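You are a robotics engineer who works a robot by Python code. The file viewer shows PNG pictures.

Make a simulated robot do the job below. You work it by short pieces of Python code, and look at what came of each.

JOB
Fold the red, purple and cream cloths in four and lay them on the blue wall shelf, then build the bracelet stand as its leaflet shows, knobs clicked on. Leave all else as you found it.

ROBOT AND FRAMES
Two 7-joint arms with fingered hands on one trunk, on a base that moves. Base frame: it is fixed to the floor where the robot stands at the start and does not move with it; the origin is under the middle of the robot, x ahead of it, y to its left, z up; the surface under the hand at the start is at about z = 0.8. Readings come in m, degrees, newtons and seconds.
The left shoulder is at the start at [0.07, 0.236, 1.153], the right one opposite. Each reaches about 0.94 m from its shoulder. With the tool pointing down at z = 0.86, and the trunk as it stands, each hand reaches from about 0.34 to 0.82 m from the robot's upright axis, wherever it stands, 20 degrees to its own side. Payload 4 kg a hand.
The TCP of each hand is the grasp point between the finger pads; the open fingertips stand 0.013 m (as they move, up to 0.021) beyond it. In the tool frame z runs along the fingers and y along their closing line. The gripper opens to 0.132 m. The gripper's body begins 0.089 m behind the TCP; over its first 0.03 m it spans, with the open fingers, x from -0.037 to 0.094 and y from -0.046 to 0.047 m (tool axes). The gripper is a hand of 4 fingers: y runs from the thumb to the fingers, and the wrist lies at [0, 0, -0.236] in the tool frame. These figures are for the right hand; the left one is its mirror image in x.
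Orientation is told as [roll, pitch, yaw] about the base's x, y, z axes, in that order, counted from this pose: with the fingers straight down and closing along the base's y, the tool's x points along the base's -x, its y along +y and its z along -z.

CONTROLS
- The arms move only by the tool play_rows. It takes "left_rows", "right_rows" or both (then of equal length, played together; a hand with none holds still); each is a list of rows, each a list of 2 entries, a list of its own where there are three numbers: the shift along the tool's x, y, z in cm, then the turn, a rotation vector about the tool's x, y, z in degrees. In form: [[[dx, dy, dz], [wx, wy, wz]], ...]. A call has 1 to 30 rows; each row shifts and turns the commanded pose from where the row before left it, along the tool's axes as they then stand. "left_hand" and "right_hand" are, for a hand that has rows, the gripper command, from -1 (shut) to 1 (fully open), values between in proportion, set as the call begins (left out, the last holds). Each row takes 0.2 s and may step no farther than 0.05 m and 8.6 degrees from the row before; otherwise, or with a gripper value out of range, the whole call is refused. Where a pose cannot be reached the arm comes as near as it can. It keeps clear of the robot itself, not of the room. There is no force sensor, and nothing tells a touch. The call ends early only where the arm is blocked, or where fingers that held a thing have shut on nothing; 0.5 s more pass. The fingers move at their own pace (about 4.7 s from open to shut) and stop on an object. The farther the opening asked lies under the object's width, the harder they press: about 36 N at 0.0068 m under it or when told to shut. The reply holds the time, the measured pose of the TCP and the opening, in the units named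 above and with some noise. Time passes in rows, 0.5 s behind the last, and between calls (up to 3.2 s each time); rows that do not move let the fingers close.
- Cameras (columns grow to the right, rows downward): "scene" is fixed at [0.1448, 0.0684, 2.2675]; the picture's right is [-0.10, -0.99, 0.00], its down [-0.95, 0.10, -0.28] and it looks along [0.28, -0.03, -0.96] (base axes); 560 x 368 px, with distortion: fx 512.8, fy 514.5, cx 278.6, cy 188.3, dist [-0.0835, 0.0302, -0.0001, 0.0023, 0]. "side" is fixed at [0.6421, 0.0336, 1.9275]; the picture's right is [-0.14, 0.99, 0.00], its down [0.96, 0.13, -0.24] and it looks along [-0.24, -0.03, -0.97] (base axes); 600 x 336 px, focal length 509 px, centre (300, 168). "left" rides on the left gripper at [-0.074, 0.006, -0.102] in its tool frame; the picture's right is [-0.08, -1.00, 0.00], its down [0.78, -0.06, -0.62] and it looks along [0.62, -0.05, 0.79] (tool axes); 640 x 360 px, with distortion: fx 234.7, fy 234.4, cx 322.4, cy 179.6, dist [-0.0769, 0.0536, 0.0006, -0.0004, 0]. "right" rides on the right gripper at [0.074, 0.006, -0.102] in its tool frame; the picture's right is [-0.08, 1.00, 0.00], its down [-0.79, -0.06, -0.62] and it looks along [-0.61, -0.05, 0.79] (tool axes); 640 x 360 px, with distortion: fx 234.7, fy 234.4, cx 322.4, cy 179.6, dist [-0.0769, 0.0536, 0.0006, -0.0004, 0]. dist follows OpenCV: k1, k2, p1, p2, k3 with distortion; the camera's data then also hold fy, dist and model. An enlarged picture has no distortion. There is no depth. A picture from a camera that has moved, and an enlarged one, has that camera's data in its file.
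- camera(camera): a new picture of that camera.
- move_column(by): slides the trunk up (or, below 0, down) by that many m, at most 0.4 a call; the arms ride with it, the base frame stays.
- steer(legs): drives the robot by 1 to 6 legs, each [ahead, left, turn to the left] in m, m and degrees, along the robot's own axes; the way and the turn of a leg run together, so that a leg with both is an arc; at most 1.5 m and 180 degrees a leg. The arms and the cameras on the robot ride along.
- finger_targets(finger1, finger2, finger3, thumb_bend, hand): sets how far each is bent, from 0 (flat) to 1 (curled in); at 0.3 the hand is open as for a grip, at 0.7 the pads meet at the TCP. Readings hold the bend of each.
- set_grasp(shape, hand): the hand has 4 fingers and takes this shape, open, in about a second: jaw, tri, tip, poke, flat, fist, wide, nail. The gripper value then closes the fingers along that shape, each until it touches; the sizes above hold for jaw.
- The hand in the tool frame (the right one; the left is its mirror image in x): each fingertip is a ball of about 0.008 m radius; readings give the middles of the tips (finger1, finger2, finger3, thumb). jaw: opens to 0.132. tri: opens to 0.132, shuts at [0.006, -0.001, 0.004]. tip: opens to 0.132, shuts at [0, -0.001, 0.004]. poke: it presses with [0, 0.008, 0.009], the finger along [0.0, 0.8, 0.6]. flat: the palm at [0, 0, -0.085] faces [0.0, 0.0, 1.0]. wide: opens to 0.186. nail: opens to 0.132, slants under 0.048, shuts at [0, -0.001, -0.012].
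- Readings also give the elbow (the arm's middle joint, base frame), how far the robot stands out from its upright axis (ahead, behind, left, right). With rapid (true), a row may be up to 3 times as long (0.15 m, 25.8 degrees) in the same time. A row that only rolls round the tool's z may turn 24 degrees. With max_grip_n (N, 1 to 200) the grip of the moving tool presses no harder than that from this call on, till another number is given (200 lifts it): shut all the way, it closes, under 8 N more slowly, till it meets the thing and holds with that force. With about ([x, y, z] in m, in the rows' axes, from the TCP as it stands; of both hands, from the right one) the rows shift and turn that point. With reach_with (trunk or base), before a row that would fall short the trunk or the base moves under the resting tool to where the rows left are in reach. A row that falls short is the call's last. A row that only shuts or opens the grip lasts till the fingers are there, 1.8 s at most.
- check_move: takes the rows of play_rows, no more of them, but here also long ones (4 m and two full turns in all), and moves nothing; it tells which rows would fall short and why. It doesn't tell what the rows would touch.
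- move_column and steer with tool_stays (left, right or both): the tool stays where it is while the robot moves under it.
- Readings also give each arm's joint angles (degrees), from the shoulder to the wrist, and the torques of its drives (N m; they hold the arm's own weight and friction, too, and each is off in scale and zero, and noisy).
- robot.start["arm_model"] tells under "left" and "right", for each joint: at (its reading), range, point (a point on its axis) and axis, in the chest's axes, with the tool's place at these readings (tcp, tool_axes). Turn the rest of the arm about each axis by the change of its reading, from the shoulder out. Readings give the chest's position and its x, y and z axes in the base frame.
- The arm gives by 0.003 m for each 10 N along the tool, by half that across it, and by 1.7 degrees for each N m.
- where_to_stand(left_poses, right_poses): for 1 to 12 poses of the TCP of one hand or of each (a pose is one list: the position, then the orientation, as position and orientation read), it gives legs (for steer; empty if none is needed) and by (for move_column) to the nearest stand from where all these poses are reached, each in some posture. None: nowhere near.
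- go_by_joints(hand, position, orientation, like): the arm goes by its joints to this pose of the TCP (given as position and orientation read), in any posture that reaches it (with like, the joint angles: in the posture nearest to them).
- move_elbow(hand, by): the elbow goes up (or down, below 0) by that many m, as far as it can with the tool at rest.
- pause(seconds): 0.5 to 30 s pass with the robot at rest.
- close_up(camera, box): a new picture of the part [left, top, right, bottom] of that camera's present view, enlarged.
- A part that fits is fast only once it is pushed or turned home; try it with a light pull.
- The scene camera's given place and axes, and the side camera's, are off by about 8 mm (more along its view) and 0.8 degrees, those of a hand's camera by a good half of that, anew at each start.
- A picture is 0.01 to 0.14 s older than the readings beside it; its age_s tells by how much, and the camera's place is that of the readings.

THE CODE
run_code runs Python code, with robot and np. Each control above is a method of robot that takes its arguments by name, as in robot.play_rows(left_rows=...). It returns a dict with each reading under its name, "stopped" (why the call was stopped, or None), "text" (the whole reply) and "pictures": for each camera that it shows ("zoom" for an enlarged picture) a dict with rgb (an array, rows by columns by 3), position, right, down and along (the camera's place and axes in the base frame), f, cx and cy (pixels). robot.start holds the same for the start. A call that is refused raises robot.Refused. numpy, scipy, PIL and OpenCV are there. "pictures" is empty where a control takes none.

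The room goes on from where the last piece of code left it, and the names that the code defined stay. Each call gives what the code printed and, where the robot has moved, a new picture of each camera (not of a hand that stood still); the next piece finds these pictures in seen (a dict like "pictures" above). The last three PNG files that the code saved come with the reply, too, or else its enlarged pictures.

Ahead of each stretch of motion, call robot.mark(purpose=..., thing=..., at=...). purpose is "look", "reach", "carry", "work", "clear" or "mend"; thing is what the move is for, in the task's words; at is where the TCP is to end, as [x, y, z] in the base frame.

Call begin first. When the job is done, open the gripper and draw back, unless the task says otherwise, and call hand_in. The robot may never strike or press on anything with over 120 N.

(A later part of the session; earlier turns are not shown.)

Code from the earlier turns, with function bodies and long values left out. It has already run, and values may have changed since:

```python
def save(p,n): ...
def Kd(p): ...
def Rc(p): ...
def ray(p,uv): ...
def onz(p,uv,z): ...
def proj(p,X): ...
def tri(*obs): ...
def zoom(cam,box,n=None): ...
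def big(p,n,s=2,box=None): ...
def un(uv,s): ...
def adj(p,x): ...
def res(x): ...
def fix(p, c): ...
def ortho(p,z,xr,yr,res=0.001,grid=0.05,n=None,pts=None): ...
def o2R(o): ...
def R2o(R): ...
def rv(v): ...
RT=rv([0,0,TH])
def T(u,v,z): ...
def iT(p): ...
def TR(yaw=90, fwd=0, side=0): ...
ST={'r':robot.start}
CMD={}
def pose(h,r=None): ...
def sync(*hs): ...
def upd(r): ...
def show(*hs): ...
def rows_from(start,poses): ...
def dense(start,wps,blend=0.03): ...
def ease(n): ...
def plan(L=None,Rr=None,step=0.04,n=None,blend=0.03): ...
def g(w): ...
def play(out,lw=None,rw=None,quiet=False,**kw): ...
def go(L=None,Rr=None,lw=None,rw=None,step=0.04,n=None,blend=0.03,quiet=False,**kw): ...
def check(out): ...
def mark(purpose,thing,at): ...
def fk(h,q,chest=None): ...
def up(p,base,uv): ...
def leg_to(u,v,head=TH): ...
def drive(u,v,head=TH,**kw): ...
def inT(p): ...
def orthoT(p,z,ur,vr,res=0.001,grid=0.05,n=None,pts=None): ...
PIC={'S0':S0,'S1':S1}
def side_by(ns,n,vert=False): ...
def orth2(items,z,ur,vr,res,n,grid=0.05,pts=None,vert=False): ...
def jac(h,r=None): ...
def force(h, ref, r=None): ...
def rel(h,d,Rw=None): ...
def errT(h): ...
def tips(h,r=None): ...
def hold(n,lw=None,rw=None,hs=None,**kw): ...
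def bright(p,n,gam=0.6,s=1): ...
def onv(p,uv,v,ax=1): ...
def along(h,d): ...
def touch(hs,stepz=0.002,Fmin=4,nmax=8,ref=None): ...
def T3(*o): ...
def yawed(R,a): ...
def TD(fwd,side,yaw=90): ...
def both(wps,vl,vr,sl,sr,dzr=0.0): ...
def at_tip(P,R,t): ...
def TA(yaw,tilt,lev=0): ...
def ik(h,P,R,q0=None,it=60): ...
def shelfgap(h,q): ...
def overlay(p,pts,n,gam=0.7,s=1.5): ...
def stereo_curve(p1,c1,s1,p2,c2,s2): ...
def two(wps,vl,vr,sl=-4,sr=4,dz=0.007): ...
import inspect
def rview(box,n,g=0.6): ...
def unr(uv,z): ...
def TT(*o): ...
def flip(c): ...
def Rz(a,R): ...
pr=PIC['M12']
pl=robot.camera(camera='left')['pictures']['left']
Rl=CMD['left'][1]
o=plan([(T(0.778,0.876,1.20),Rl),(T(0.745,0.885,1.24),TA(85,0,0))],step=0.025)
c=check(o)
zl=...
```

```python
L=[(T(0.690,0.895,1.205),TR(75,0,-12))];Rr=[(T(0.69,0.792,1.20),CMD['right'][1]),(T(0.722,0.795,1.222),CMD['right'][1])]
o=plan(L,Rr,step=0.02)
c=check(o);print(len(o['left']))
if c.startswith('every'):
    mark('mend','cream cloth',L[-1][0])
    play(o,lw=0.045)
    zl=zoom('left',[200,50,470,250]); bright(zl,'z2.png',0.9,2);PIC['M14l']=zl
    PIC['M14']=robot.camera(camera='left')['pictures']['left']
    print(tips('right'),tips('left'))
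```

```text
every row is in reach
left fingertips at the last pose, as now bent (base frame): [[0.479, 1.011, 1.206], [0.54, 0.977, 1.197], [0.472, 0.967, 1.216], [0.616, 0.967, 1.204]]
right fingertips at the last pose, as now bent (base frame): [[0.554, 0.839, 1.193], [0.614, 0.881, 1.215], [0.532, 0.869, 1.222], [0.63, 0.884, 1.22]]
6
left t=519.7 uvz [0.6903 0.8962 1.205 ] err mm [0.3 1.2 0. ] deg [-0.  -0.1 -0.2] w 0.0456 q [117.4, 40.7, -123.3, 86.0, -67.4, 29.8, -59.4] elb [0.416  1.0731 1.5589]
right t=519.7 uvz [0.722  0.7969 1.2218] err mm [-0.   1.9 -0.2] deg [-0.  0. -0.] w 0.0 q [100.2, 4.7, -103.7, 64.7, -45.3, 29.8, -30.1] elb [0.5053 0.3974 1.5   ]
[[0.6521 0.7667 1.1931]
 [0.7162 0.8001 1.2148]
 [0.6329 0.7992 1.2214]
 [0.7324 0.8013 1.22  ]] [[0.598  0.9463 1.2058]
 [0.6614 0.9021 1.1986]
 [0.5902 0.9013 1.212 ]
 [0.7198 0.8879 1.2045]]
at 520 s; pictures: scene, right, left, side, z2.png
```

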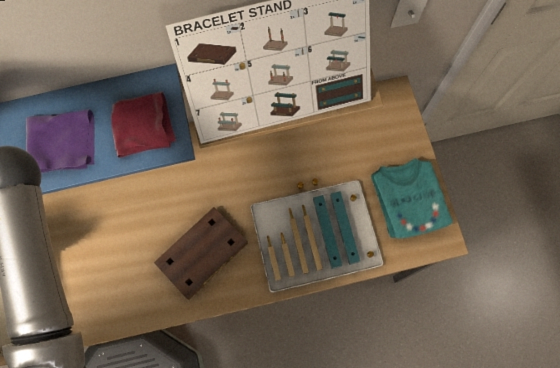

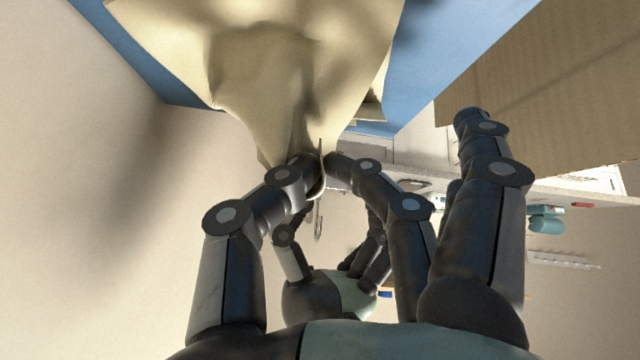

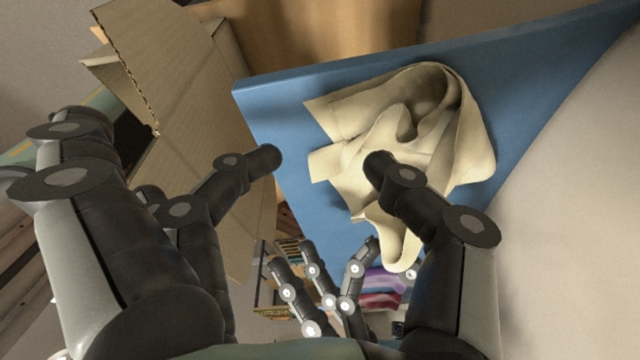

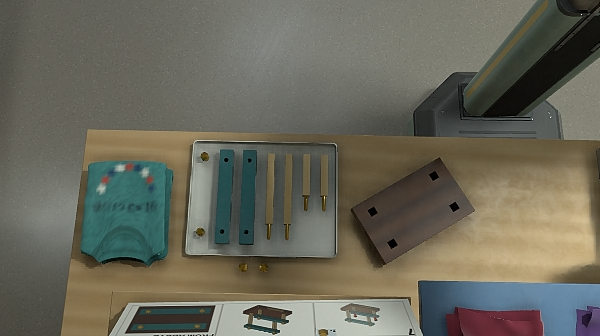

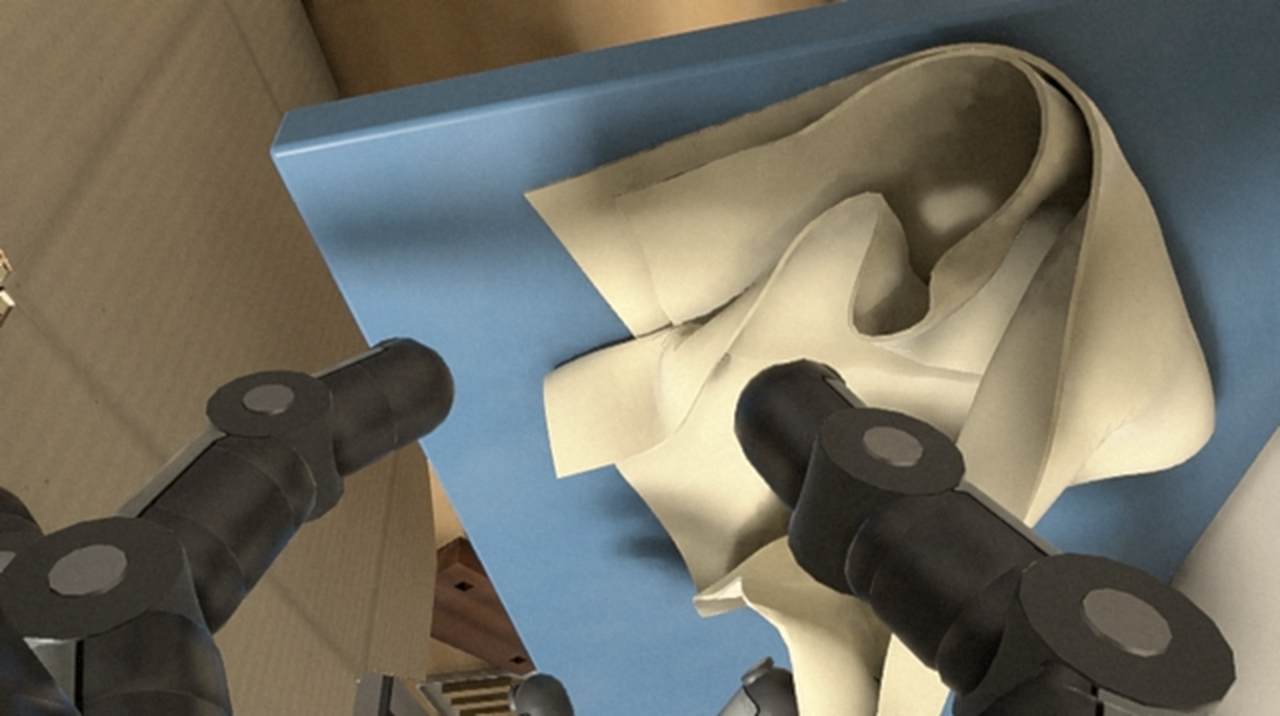

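```python
PIC['M14r']=rview([330,70,420,150],'z1.png',0.7)
zl=zoom('left',[285,110,395,200]); bright(zl,'z2.png',1.1,2);PIC['M14lz']=zl
zl=PIC['M14l']
for nm,uv,zs in [('A1',(524,192),(1.130,)),('A2',(615,197),(1.133,)),('tip',(557,477),(1.135,1.145,1.155,1.165)),('foldnear',(545,378),(1.135,1.145)),('edge',(680,420),(1.145,1.155)),('ridge',(810,225),(1.145,1.155)),('crease',(1000,45),(1.145,1.16)),('C',(1212,420),(1.135,)),('B',(697,605),(1.135,1.15)),('corner',(274,153),(1.128,))]:
    print(nm,[np.round(iT(onz(zl,un(uv,2),z)),3) for z in zs])
```

```text
A1 [array([0.677, 0.895, 1.13 ])]
A2 [array([0.697, 0.891, 1.133])]
tip [array([0.665, 0.804, 1.135]), array([0.667, 0.816, 1.145]), array([0.67 , 0.828, 1.155]), array([0.672, 0.84 , 1.165])]
foldnear [array([0.67 , 0.845, 1.135]), array([0.672, 0.854, 1.145])]
edge [array([0.703, 0.832, 1.145]), array([0.703, 0.842, 1.155])]
ridge [array([0.736, 0.884, 1.145]), array([0.733, 0.891, 1.155])]
crease [array([0.768, 0.914, 1.145]), array([0.761, 0.922, 1.16 ])]
C [array([0.854, 0.786, 1.135])]
B [array([0.699, 0.719, 1.135]), array([0.7  , 0.745, 1.15 ])]
corner [array([0.628, 0.913, 1.128])]
at 520 s; pictures: z1.png, z2.png
```

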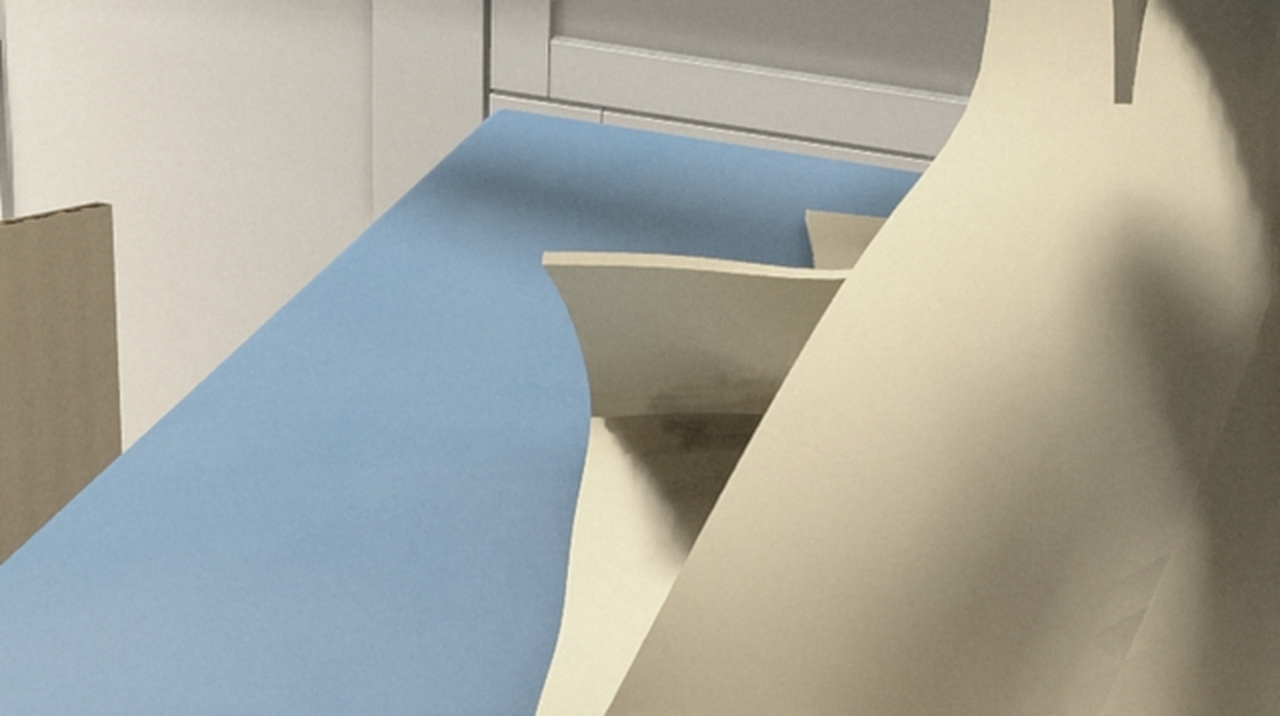

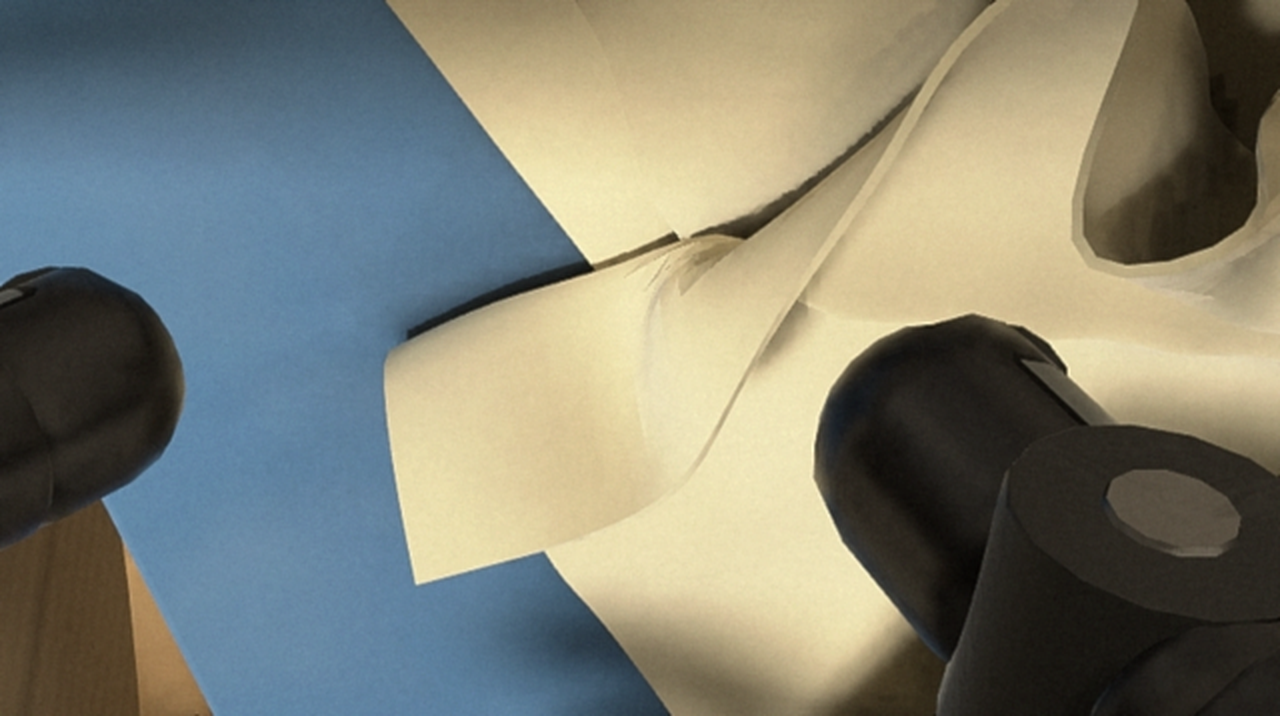

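```python
zr=PIC['M14r'];zl=PIC['M14lz']
T3((zr,unr((543,258),zr)),(zl,un((416,583),2)))
T3((zr,unr((807,212),zr)),(PIC['M14l'],un((524,192),2)))
T3((zr,unr((498,111),zr)),(PIC['M14l'],un((274,153),2)))
stereo_curve(zr,flip([(620,260),(700,263),(780,272),(845,275)]),2,zl,[(416,583),(545,551),(620,522),(690,475),(760,355)],2)
print(iT(onz(zr,unr((592,418),zr),1.133)))
```

```text
[0.671  0.8352 1.1614] [0.0004, 0.0004]
[0.6785 0.8981 1.1354] [0.0003, 0.0003]
[0.631  0.9155 1.1332] [0.0002, 0.0002]
(659, 455) [0.677 0.837 1.162] [0.0, 0.0]
(579, 452) [0.684 0.838 1.162] [0.0, 0.0]
(499, 443) [0.692 0.839 1.162] [0.0, 0.0]
(434, 440) [0.697 0.842 1.161] [0.0, 0.0]
[0.6691 0.8536 1.133 ]
at 520 s; pictures: none, as the robot has not moved
```

```python
Rr2=Rz(18,CMD['right'][1])
print(R2o(CMD['right'][1]), iT(CMD['right'][1][:,2]))
Rg=TR(-8,0,0)
L=[(T(0.682,0.885,1.21),TR(30,0,-5)),(T(0.682,0.848,1.195),Rg)];Rr=[(T(0.76,0.785,1.222),Rz(9,CMD['right'][1])),(T(0.79,0.775,1.208),Rr2)]
o=plan(L,Rr,step=0.03)
c=check(o);print(len(o['left']))
o2={k:v+[v[-1]]*3 for k,v in o.items()}
o2['left'][-3:]=[(T(0.682,0.845,1.18),Rg),(T(0.682,0.844,1.166),Rg),(T(0.682,0.843,1.155),Rg)]
check(o2)
for off in ([0.023,0.079,0.002],[-0.023,0.079,0.002],[-0.06,0.046,-0.089],[-0.06,-0.046,-0.089],[0.094,0.03,-0.089],[0.094,-0.03,-0.089],[0,-0.06,-0.06]):
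    print(off,np.round(iT(Rr[-1][0]+Rr2@np.array(off)),3))
for off in ([0,-0.065,-0.07],[-0.094,-0.03,-0.089],[0.06,-0.046,-0.089],[-0.04,-0.046,-0.089]):
    print('L',off,np.round(iT(T(0.682,0.843,1.155)+Rg@np.array(off)),3))
```

```text
[-10.6 -36.1 114.9] [-0.003   0.6076 -0.7942]
right hand would fall short: row 18 (row 18: the arm is stretched; short by 0.003 m and 1.0 degrees; no clear posture reaches the last pose from here; it does with the base 0.1 m ahead and 0.0 to the left; it does with the tool turned by [8.0, -9.0, -9.0] degrees about the base axes; with reach_with the robot looks for a place from which the rows are in reach)
left fingertips at the last pose, as now bent (base frame): [[0.599, 1.027, 1.207], [0.575, 0.955, 1.19], [0.553, 1.024, 1.203], [0.574, 0.894, 1.192]]
right fingertips at the last pose, as now bent (base frame): [[0.64, 0.81, 1.18], [0.683, 0.867, 1.202], [0.609, 0.831, 1.208], [0.697, 0.876, 1.206]]
19
right hand would fall short: row 18 (row 18: the arm is stretched; short by 0.003 m and 1.0 degrees; no clear posture reaches the last pose from here; it does with the base 0.1 m ahead and 0.0 to the left; it does with the tool turned by [8.0, -9.0, -9.0] degrees about the base axes; with reach_with the robot looks for a place from which the rows are in reach)
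left fingertips at the last pose, as now bent (base frame): [[0.6, 1.022, 1.167], [0.576, 0.95, 1.15], [0.554, 1.019, 1.163], [0.575, 0.889, 1.152]]
right fingertips at the last pose, as now bent (base frame): [[0.64, 0.81, 1.18], [0.683, 0.867, 1.202], [0.609, 0.831, 1.208], [0.697, 0.876, 1.206]]
[0.023, 0.079, 0.002] [0.733 0.723 1.181]
[-0.023, 0.079, 0.002] [0.711 0.753 1.208]
[-0.06, 0.046, -0.089] [0.739 0.74  1.307]
[-0.06, -0.046, -0.089] [0.818 0.785 1.321]
[0.094, 0.03, -0.089] [0.826 0.647 1.219]
[0.094, -0.03, -0.089] [0.877 0.677 1.228]
[0, -0.06, -0.06] [0.853 0.77  1.265]
L [0, -0.065, -0.07] [0.673 0.779 1.225]
L [-0.094, -0.03, -0.089] [0.771 0.8   1.244]
L [0.06, -0.046, -0.089] [0.616 0.806 1.244]
L [-0.04, -0.046, -0.089] [0.715 0.792 1.244]
at 520 s; pictures: scene, side
```

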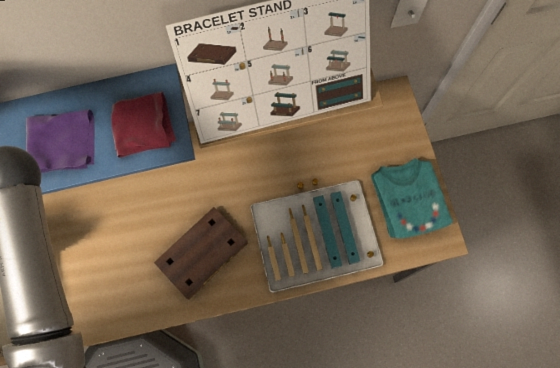

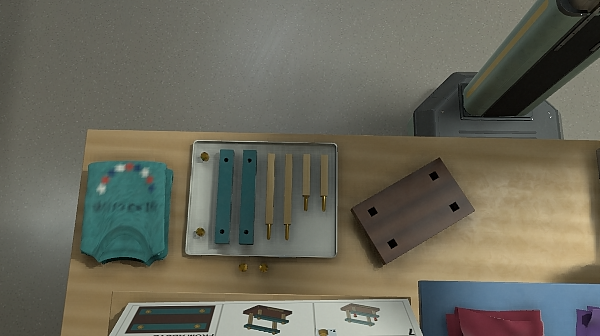

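```python
Rr2=RT@rv([3,-3,0])@RT.T@CMD['right'][1]
Rg=TR(-8,15,-5)
L=[(T(0.678,0.885,1.21),TR(30,8,-8)),(T(0.674,0.85,1.19),Rg)];Rr=[(T(0.76,0.785,1.224),Rr2),(T(0.786,0.772,1.215),Rr2)]
o=plan(L,Rr,step=0.04)
o2={k:v+[v[-1]]*3 for k,v in o.items()}
o2['left'][-3:]=[(T(0.678,0.847,1.177),Rg),(T(0.680,0.844,1.166),Rg),(T(0.682,0.843,1.155),Rg)]
c=check(o2);print(len(o['left']))
if c.startswith('every'):
    mark('mend','cream cloth',T(0.682,0.843,1.155))
    play(o,lw=0.034)
    zl=zoom('left',[220,70,440,250]); bright(zl,'z2.png',0.9,2);PIC['M15l']=zl
    PIC['M15']=robot.camera(camera='left')['pictures']['left']
    print(tips('right'),tips('left'))
```

```text
every row is in reach
left fingertips at the last pose, as now bent (base frame): [[0.595, 1.023, 1.168], [0.577, 0.95, 1.149], [0.552, 1.018, 1.152], [0.576, 0.889, 1.154]]
right fingertips at the last pose, as now bent (base frame): [[0.622, 0.826, 1.181], [0.68, 0.866, 1.208], [0.599, 0.854, 1.21], [0.696, 0.869, 1.214]]
15
left t=523.1 uvz [0.6748 0.8507 1.1896] err mm [ 0.8  0.7 -0.4] deg [-0.  -0.2 -0.3] w 0.0338 q [121.8, 41.6, -125.9, 108.4, -58.3, 6.1, -122.7] elb [0.4044 1.0775 1.575 ]
right t=523.1 uvz [0.7866 0.7743 1.215 ] err mm [0.6 2.3 0. ] deg [-0.2 -0.2  0.2] w 0.0 q [98.2, 1.1, -108.5, 48.8, -41.2, 38.5, -38.0] elb [0.5059 0.4186 1.4849]
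[[0.7186 0.7454 1.181 ]
 [0.7812 0.7779 1.2078]
 [0.6977 0.7764 1.2098]
 [0.7971 0.7789 1.214 ]] [[0.7079 0.9508 1.202 ]
 [0.6795 0.8752 1.1835]
 [0.6643 0.9559 1.1894]
 [0.6714 0.8236 1.1881]]
at 523 s; pictures: scene, right, left, side, z2.png
```

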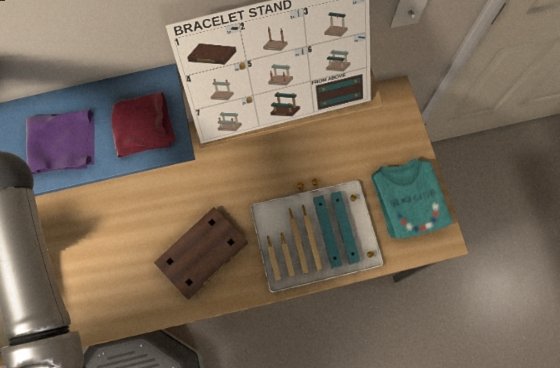

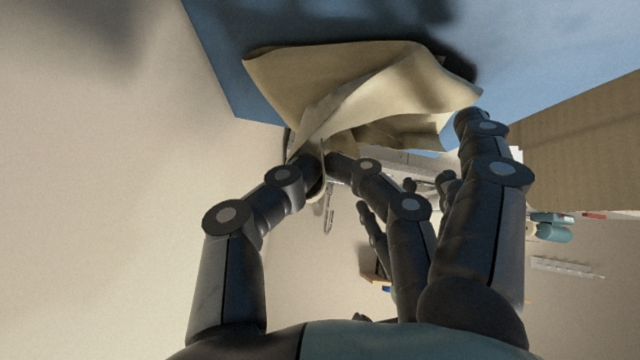

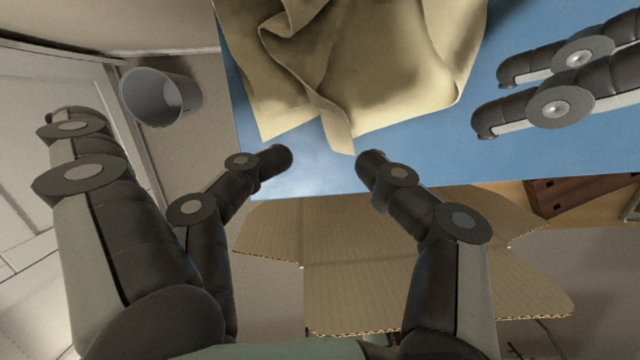

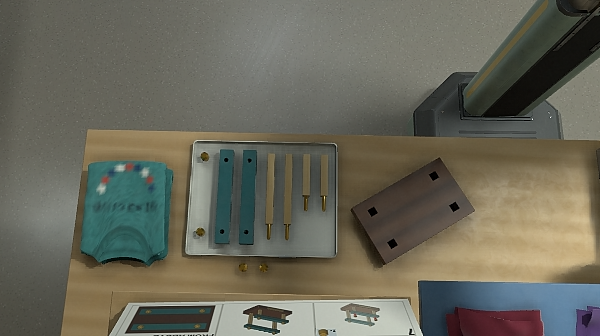

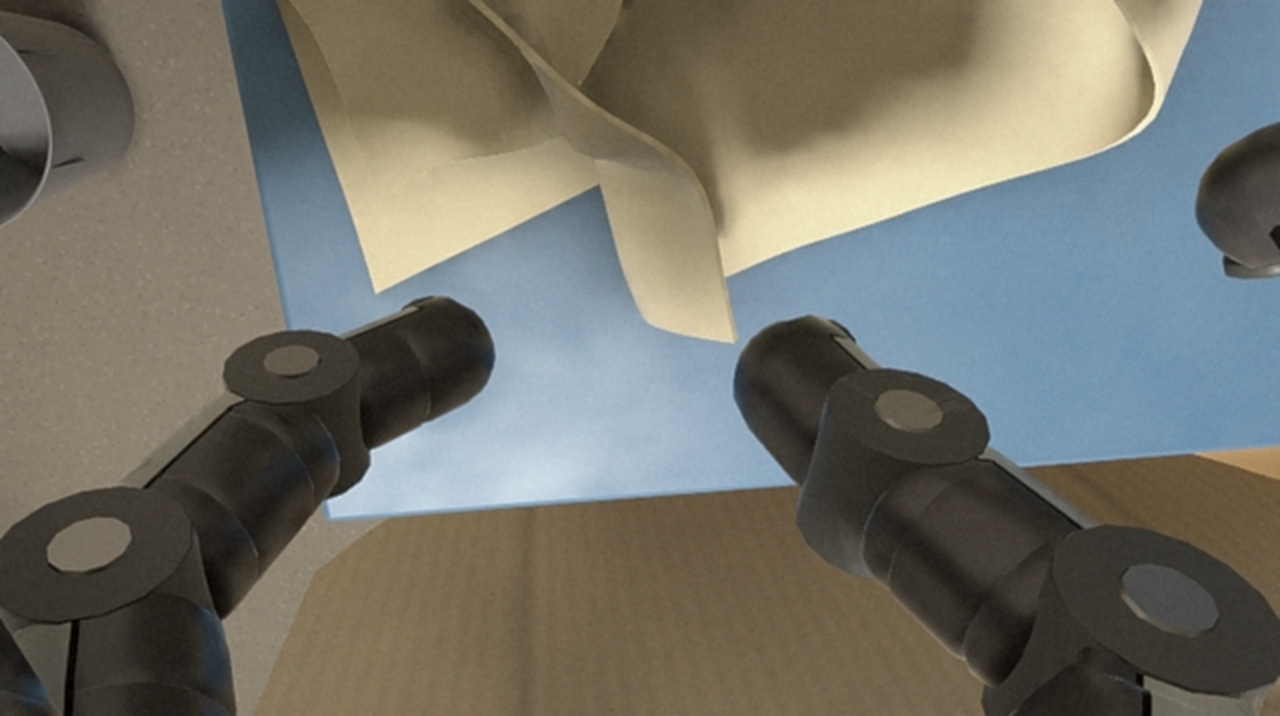

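```python
zl=PIC['M15l'];pr=robot.camera(camera='right')['pictures']['right']
print([np.round(iT(onz(zl,un((736,342),2),z)),3) for z in (1.15,1.155,1.161,1.165)])
print('A1',np.round(iT(onz(zl,un((377,293),2),1.131)),3),'root',np.round(iT(onz(zl,un((647,320),2),1.138)),3),'edge',np.round(iT(onz(zl,un((700,185),2),1.16)),3),'corner',np.round(iT(onz(zl,un((328,518),2),1.128)),3))
T3((zl,un((736,342),2)),(PIC['M14lz'],un((416,583),2)))
PIC['M15r']=rview([380,100,480,190],'z1.png',0.6)
```

```text
[array([0.669, 0.826, 1.15 ]), array([0.671, 0.827, 1.155]), array([0.673, 0.828, 1.161]), array([0.674, 0.829, 1.165])]
A1 [0.679 0.892 1.131] root [0.671 0.84  1.138] edge [0.699 0.833 1.16 ] corner [0.63  0.911 1.128]
[0.6698 0.8262 1.1536] [0.0004, 0.0004]
at 523 s; pictures: z1.png
```

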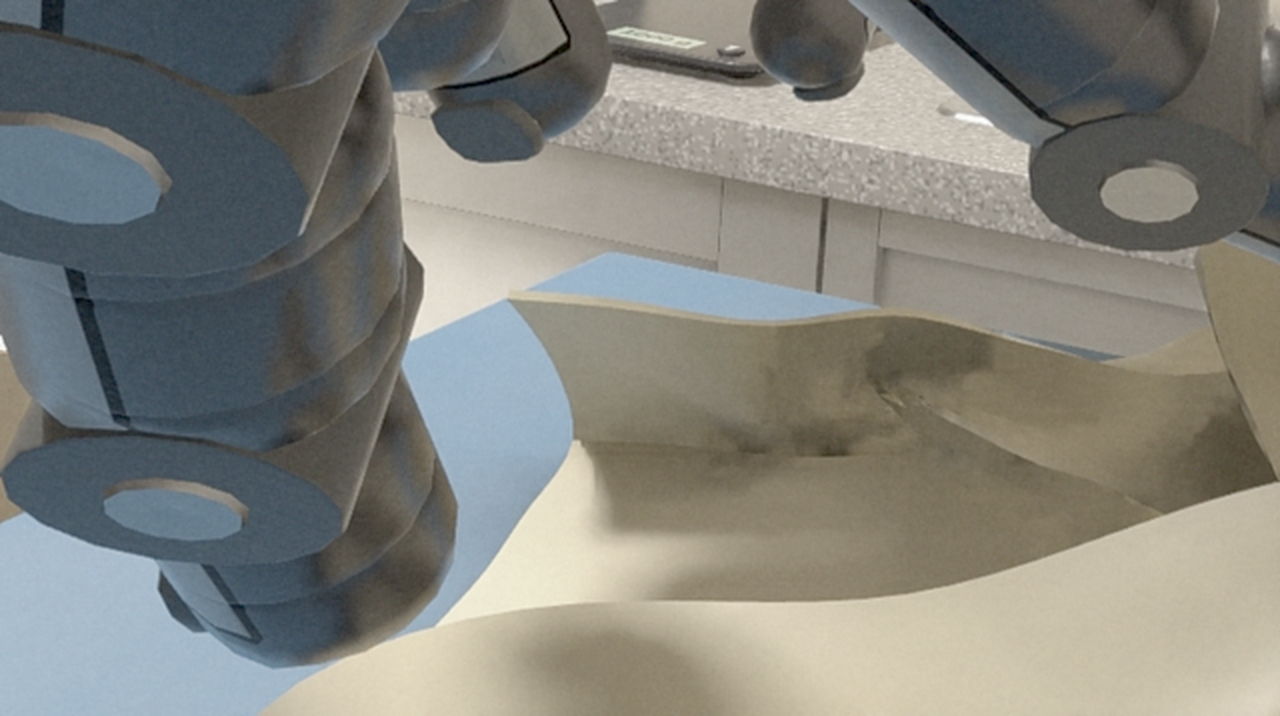

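```python
Rg=TR(-8,13,-1)
o=plan([(T(0.678,0.838,1.175),Rg),(T(0.683,0.838,1.1535),Rg)],step=0.015)
c=check(o)
if c.startswith('every'):
    play(o,quiet=True)
    hold(8,lw=0)
    zl=zoom('left',[220,70,440,250]); bright(zl,'z2.png',0.9,2)
    print(tips('left'))
```

```text
every row is in reach
left fingertips at the last pose, as now bent (base frame): [[0.598, 1.018, 1.172], [0.578, 0.94, 1.149], [0.553, 1.019, 1.161], [0.577, 0.888, 1.15]]
left t=529.1 uvz [0.6847 0.8379 1.1536] err mm [ 1.7 -0.1  0.1] deg [-0.2 -0.1  0. ] w 0.0 q [117.9, 34.2, -128.0, 103.3, -57.5, 5.7, -121.2] elb [0.4351 1.0416 1.5681]
[[0.7183 0.9122 1.1559]
 [0.6867 0.8436 1.1463]
 [0.6741 0.9177 1.1448]
 [0.6847 0.8278 1.1474]]
at 529 s; pictures: scene, left, side, z2.png
```

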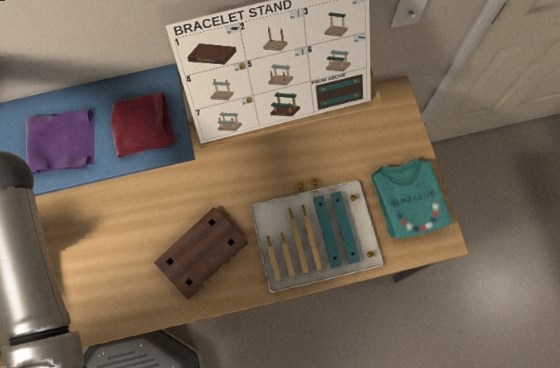

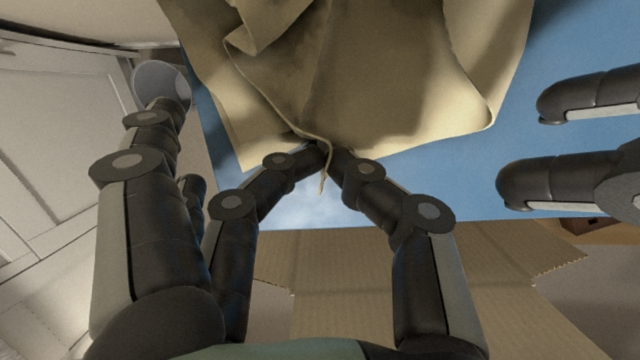

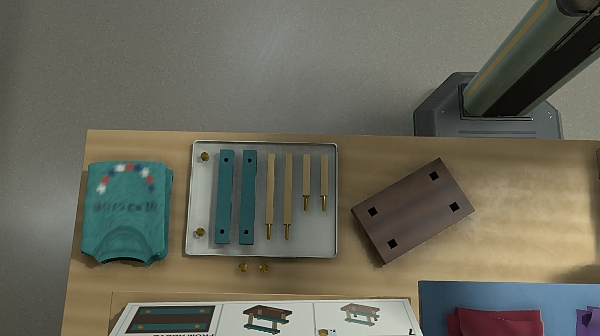

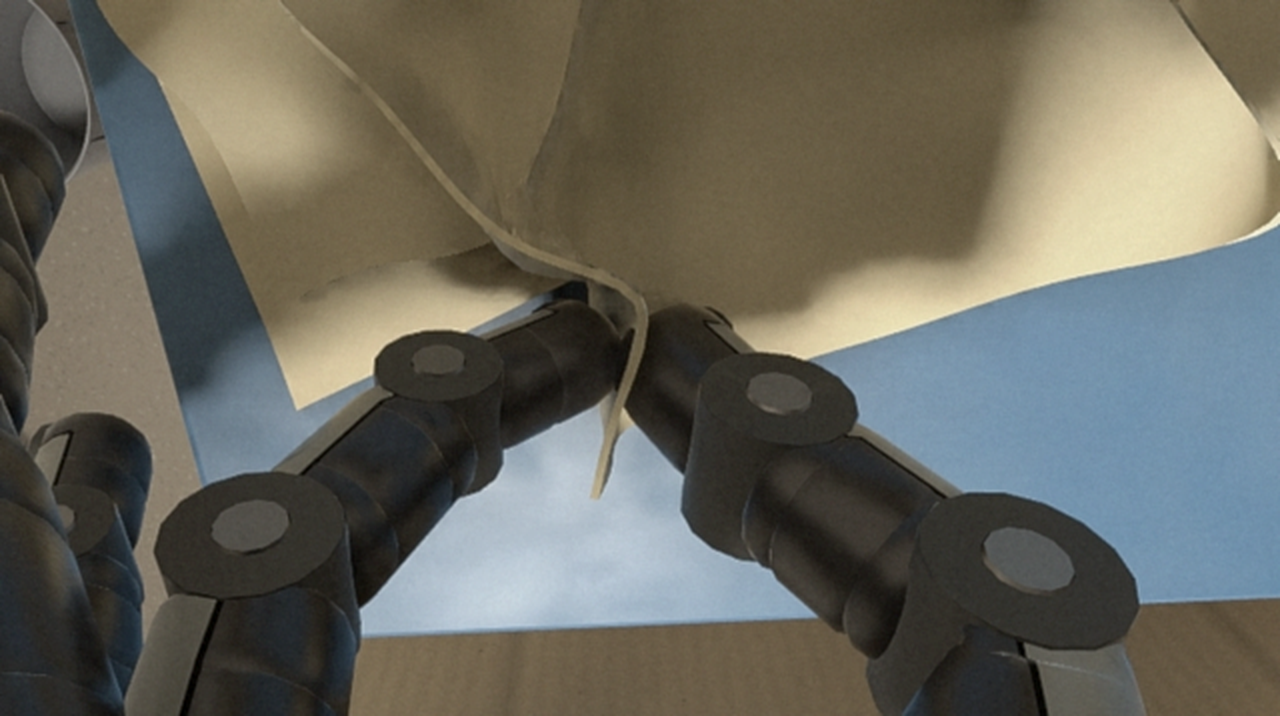

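```python
Rg=TR(-8,10,-28)
L=[(T(0.676,0.85,1.172),TR(-8,12,-12)),(T(0.668,0.872,1.172),Rg)];Rr=[(T(0.755,0.795,1.225),CMD['right'][1])]
o=plan(L,Rr,step=0.02)
c=check(o);print(len(o['left']))
if c.startswith('every'):
    mark('mend','cream cloth',L[-1][0])
    play(o)
    PIC['M16']=robot.camera(camera='left')['pictures']['left'];bright(PIC['M16'],'z2.png',0.8,2)
    PIC['M16r']=rview([220,20,480,200],'z1.png',0.6)
```

```text
every row is in reach
left fingertips at the last pose, as now bent (base frame): [[0.583, 1.017, 1.139], [0.56, 0.95, 1.163], [0.539, 1.014, 1.129], [0.559, 0.936, 1.172]]
right fingertips at the last pose, as now bent (base frame): [[0.589, 0.845, 1.192], [0.647, 0.885, 1.219], [0.565, 0.873, 1.221], [0.663, 0.889, 1.225]]
10
left t=531.6 uvz [0.6694 0.8719 1.1725] err mm [ 1.4 -0.1  0.5] deg [0.1 0.2 0. ] w 0.0 q [113.2, 57.6, -121.7, 102.0, -47.9, 21.3, -135.8] elb [0.3573 1.1461 1.5122]
right t=531.6 uvz [0.7554 0.7965 1.2258] err mm [0.4 1.5 0.8] deg [-0.2 -0.2  0.1] w 0.0 q [99.1, 3.5, -104.5, 58.3, -42.4, 31.8, -34.3] elb [0.5051 0.4056 1.4921]
at 532 s; pictures: scene, right, left, side, z2.png, z1.png
```

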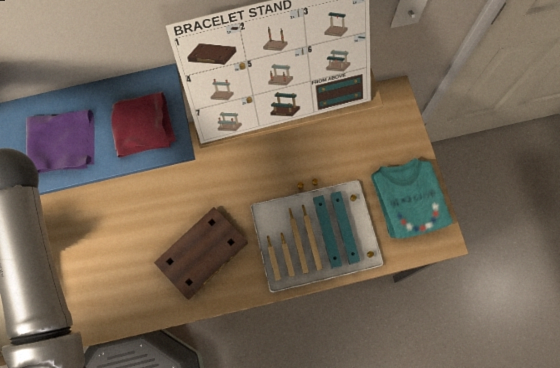

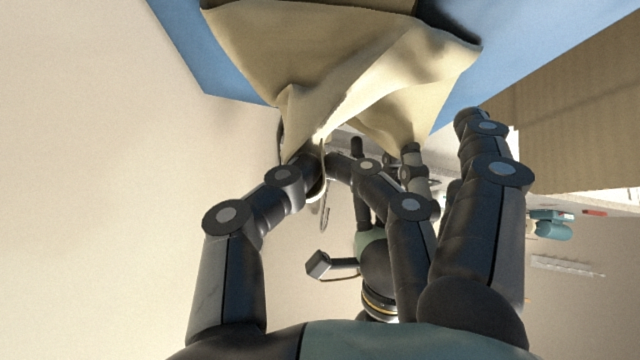

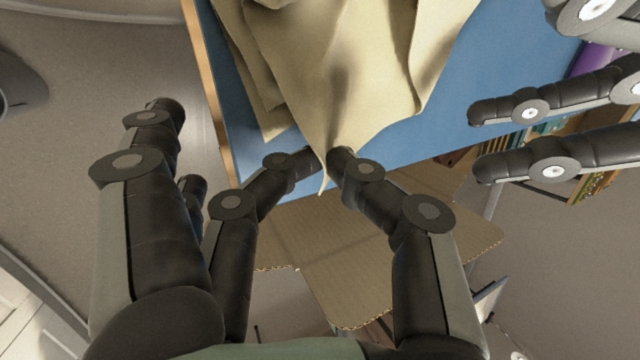

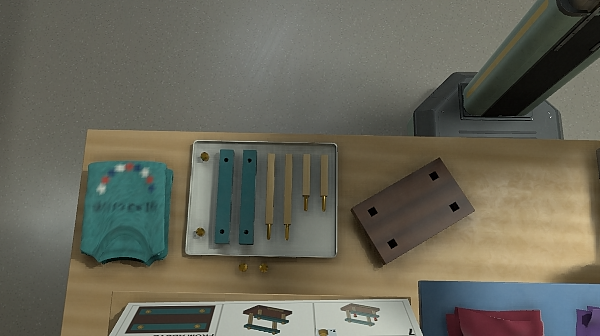

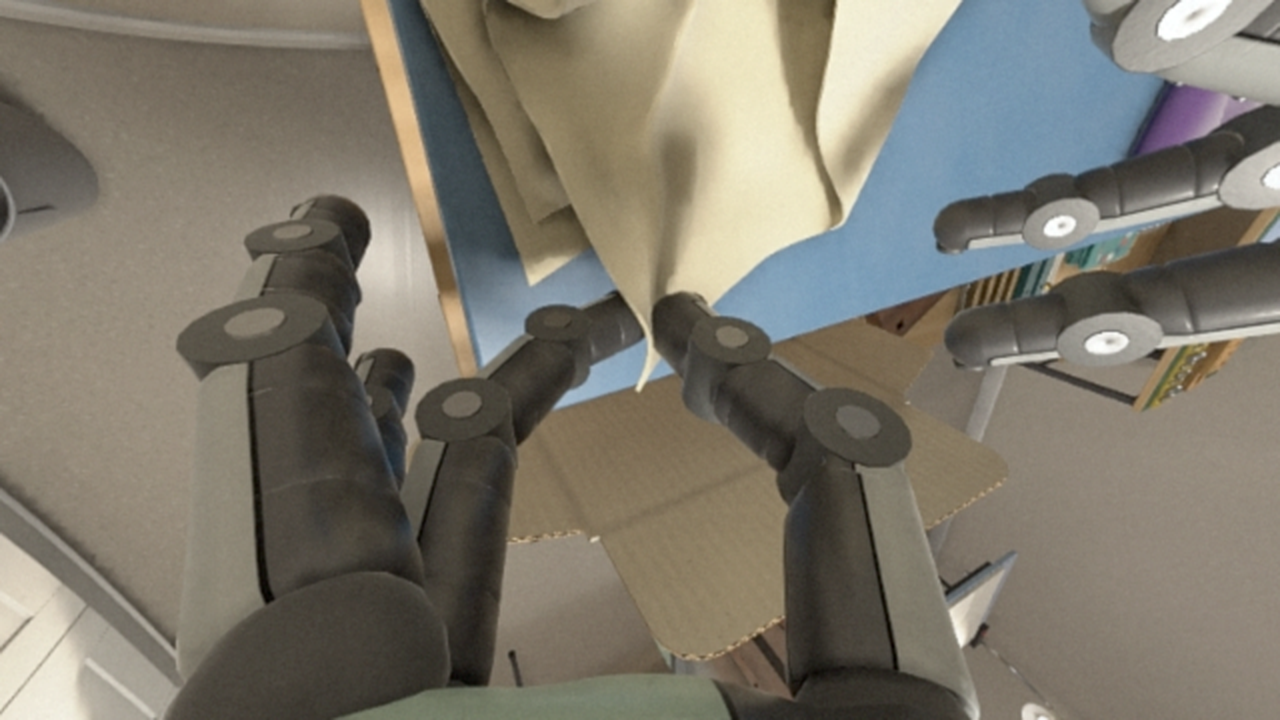

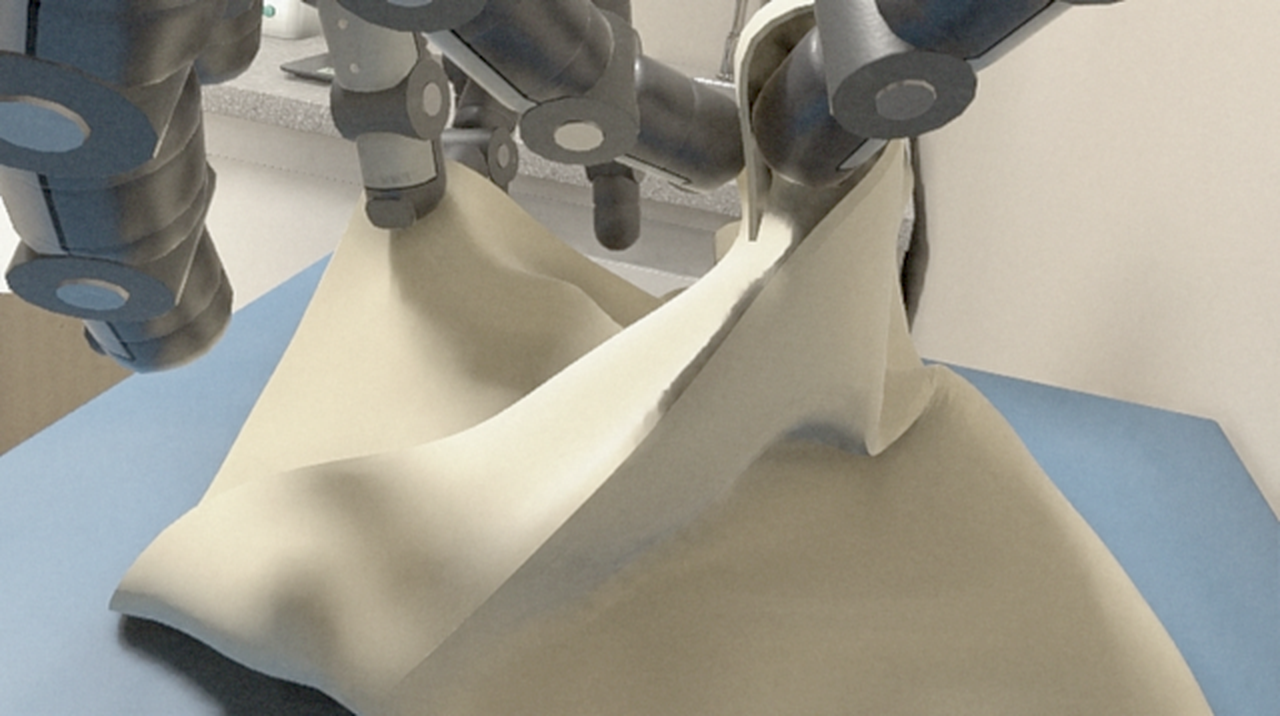

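```python
print(R2o(CMD['right'][1]))
Rr3=TR(128,8,27)
L=[(T(0.658,0.880,1.172),TR(-8,12,-32))];Rr=[(T(0.768,0.835,1.218),Rr3)]
for off in ([0.023,0.079,0.002],[-0.023,0.079,0.002],[-0.06,0.046,-0.089],[-0.06,-0.046,-0.089],[0.094,0.03,-0.089],[0.094,-0.03,-0.089],[0,-0.06,-0.045]):
    print(off,np.round(iT(Rr[-1][0]+Rr3@np.array(off)),3))
for off in ([0,-0.05,-0.042],[-0.094,-0.02,-0.089],[0.06,-0.046,-0.089],[0.06,0.046,-0.089],[-0.04,-0.046,-0.089]):
    print('L',off,np.round(iT(L[-1][0]+L[-1][1]@np.array(off)),3))
o=plan(L,Rr,step=0.025)
c=check(o);print(len(o['left']))
```

```text
[-15.3901 -37.9383 117.7855]
[0.023, 0.079, 0.002] [0.721 0.779 1.18 ]
[-0.023, 0.079, 0.002] [0.693 0.814 1.193]
[-0.06, 0.046, -0.089] [0.683 0.817 1.296]
[-0.06, -0.046, -0.089] [0.755 0.862 1.331]
[0.094, 0.03, -0.089] [0.79  0.71  1.259]
[0.094, -0.03, -0.089] [0.836 0.74  1.281]
[0, -0.06, -0.045] [0.809 0.845 1.28 ]
L [0, -0.05, -0.042] [0.642 0.859 1.232]
L [-0.094, -0.02, -0.089] [0.728 0.908 1.279]
L [0.06, -0.046, -0.089] [0.575 0.887 1.254]
L [0.06, 0.046, -0.089] [0.588 0.966 1.208]
L [-0.04, -0.046, -0.089] [0.672 0.886 1.279]
every row is in reach
left fingertips at the last pose, as now bent (base frame): [[0.572, 1.022, 1.135], [0.549, 0.956, 1.163], [0.528, 1.016, 1.124], [0.548, 0.944, 1.173]]
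right fingertips at the last pose, as now bent (base frame): [[0.622, 0.865, 1.179], [0.657, 0.924, 1.21], [0.585, 0.889, 1.192], [0.669, 0.932, 1.219]]
9
at 532 s; pictures: scene, side
```

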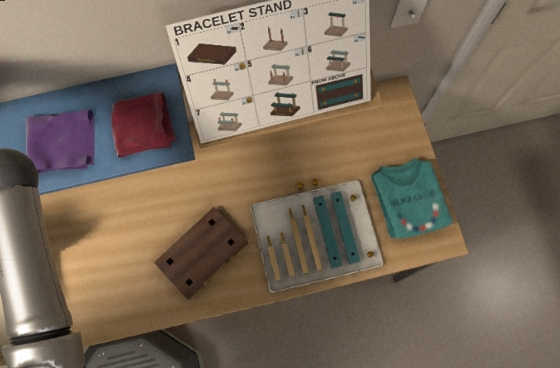

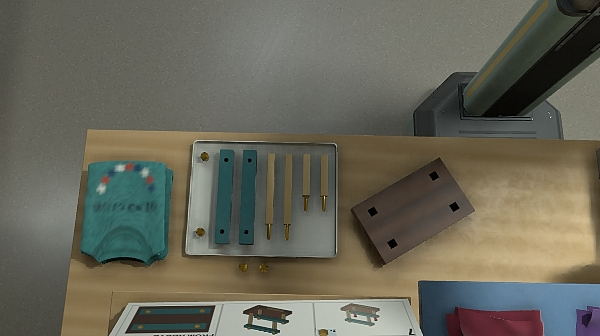

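```python
play(o)
PIC['M17']=robot.camera(camera='left')['pictures']['left'];bright(PIC['M17'],'z2.png',0.8,2)
PIC['M17r']=rview([200,0,480,200],'z1.png',0.6)
```

```text
left t=534.0 uvz [0.6597 0.8803 1.1719] err mm [ 1.7  0.3 -0.1] deg [ 0.1 -0.2  0.1] w 0.0 q [112.2, 63.1, -121.3, 104.8, -44.7, 20.7, -137.1] elb [0.3334 1.1642 1.4981]
right t=534.0 uvz [0.7686 0.8376 1.2186] err mm [0.6 2.6 0.6] deg [ 0.1 -0.2 -0.1] w 0.0 q [105.6, -13.8, -118.9, 45.3, -42.5, 35.1, -47.2] elb [0.4833 0.5049 1.519 ]
at 534 s; pictures: scene, right, left, side, z2.png, z1.png
```

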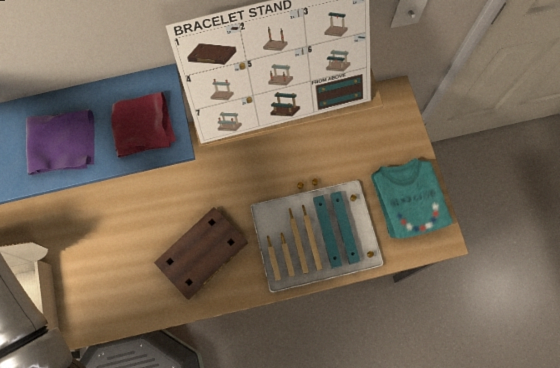

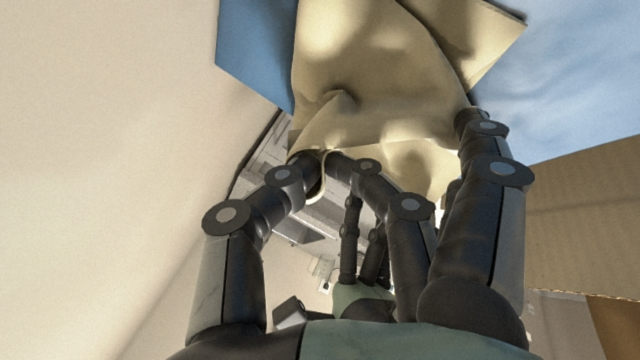

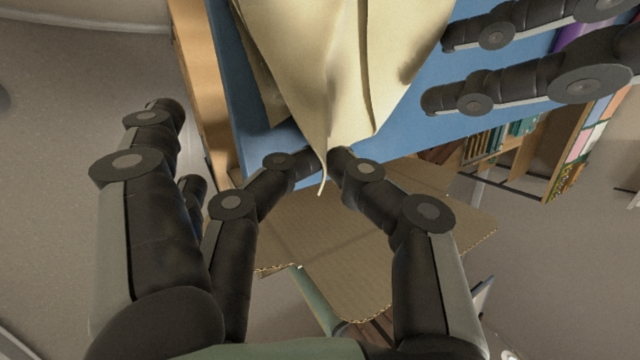

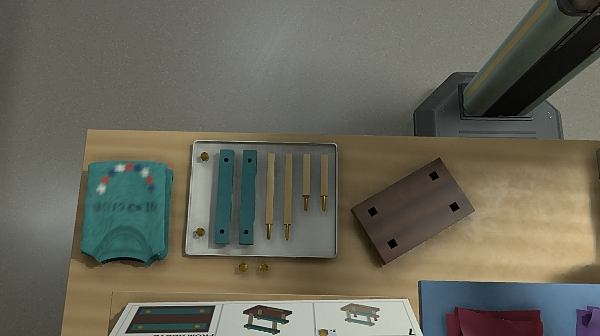

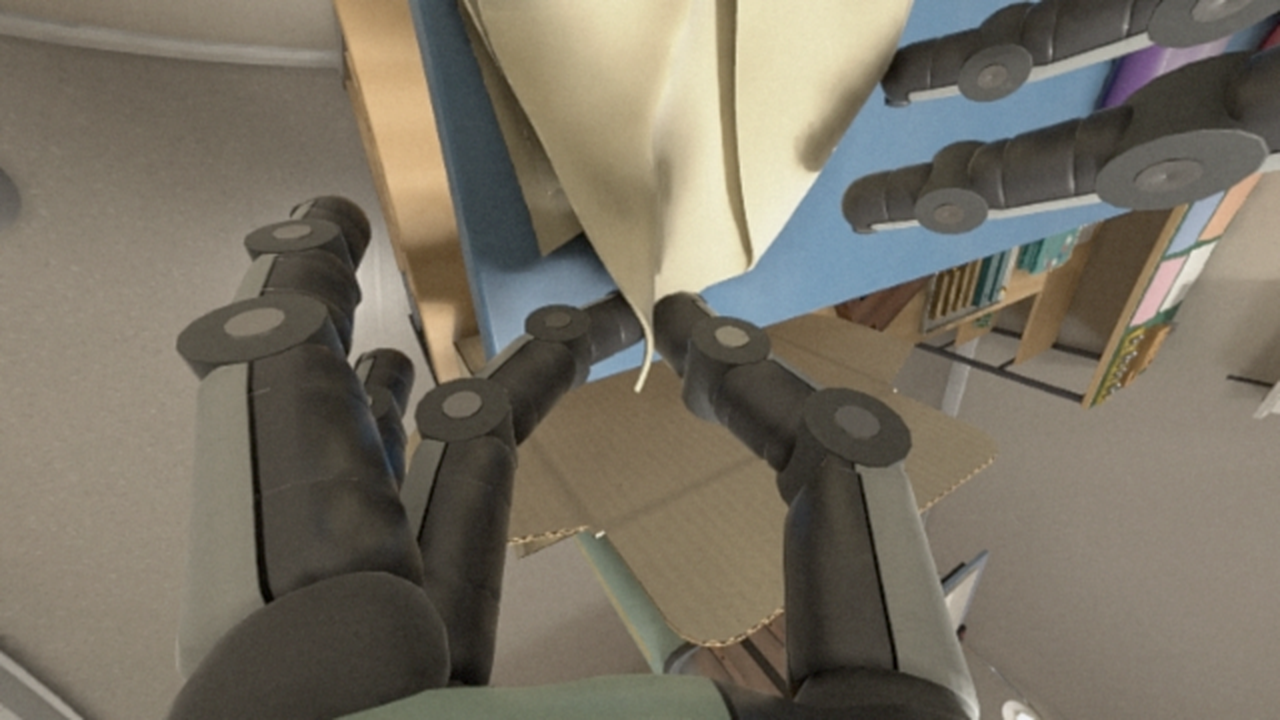

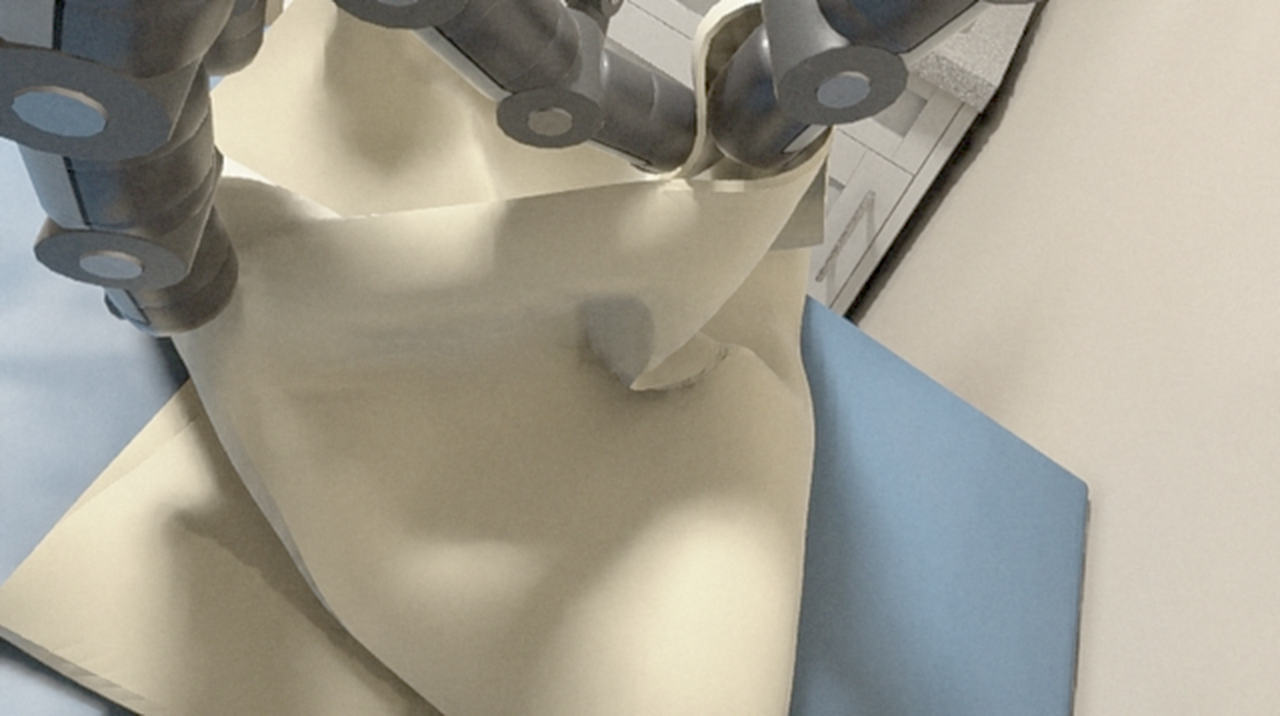

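```python
pl=PIC['M17'];zr=PIC['M17r'];pr=robot.camera(camera='right')['pictures']['right']
print([np.round(iT(onz(pl,un((752,268),2),z)),3) for z in (1.133,1.145,1.16)])
T3((pl,un((752,268),2)),(zr,unr((180,335),zr)))
print('B12',np.round(iT(onz(pr,(526,22),1.134)),3),'edge12',np.round(iT(onz(zr,unr((185,383),zr),1.134)),3),np.round(iT(onz(pr,(480,0),1.134)),3))
print('top edge',[np.round(iT(onz(zr,unr(uv,zr),1.142)),3) for uv in [(330,610),(440,715)]])
print('crease',[np.round(iT(onz(zr,unr(uv,zr),1.142)),3) for uv in [(790,715),(815,430),(805,300)]])
print('A1',np.round(iT(onz(pl,un((544,255),2),1.131)),3))
```

```text
[array([0.659, 0.805, 1.133]), array([0.663, 0.816, 1.145]), array([0.669, 0.831, 1.16 ])]
[0.676  0.8081 1.1242] [0.0198, 0.0198]
B12 [0.728 0.759 1.134] edge12 [0.714 0.797 1.134] [0.752 0.764 1.134]
top edge [array([0.763, 0.784, 1.142]), array([0.785, 0.784, 1.142])]
crease [array([0.83 , 0.815, 1.142]), array([0.815, 0.868, 1.142]), array([0.799, 0.902, 1.142])]
A1 [0.678 0.891 1.131]
at 534 s; pictures: none, as the robot has not moved
```

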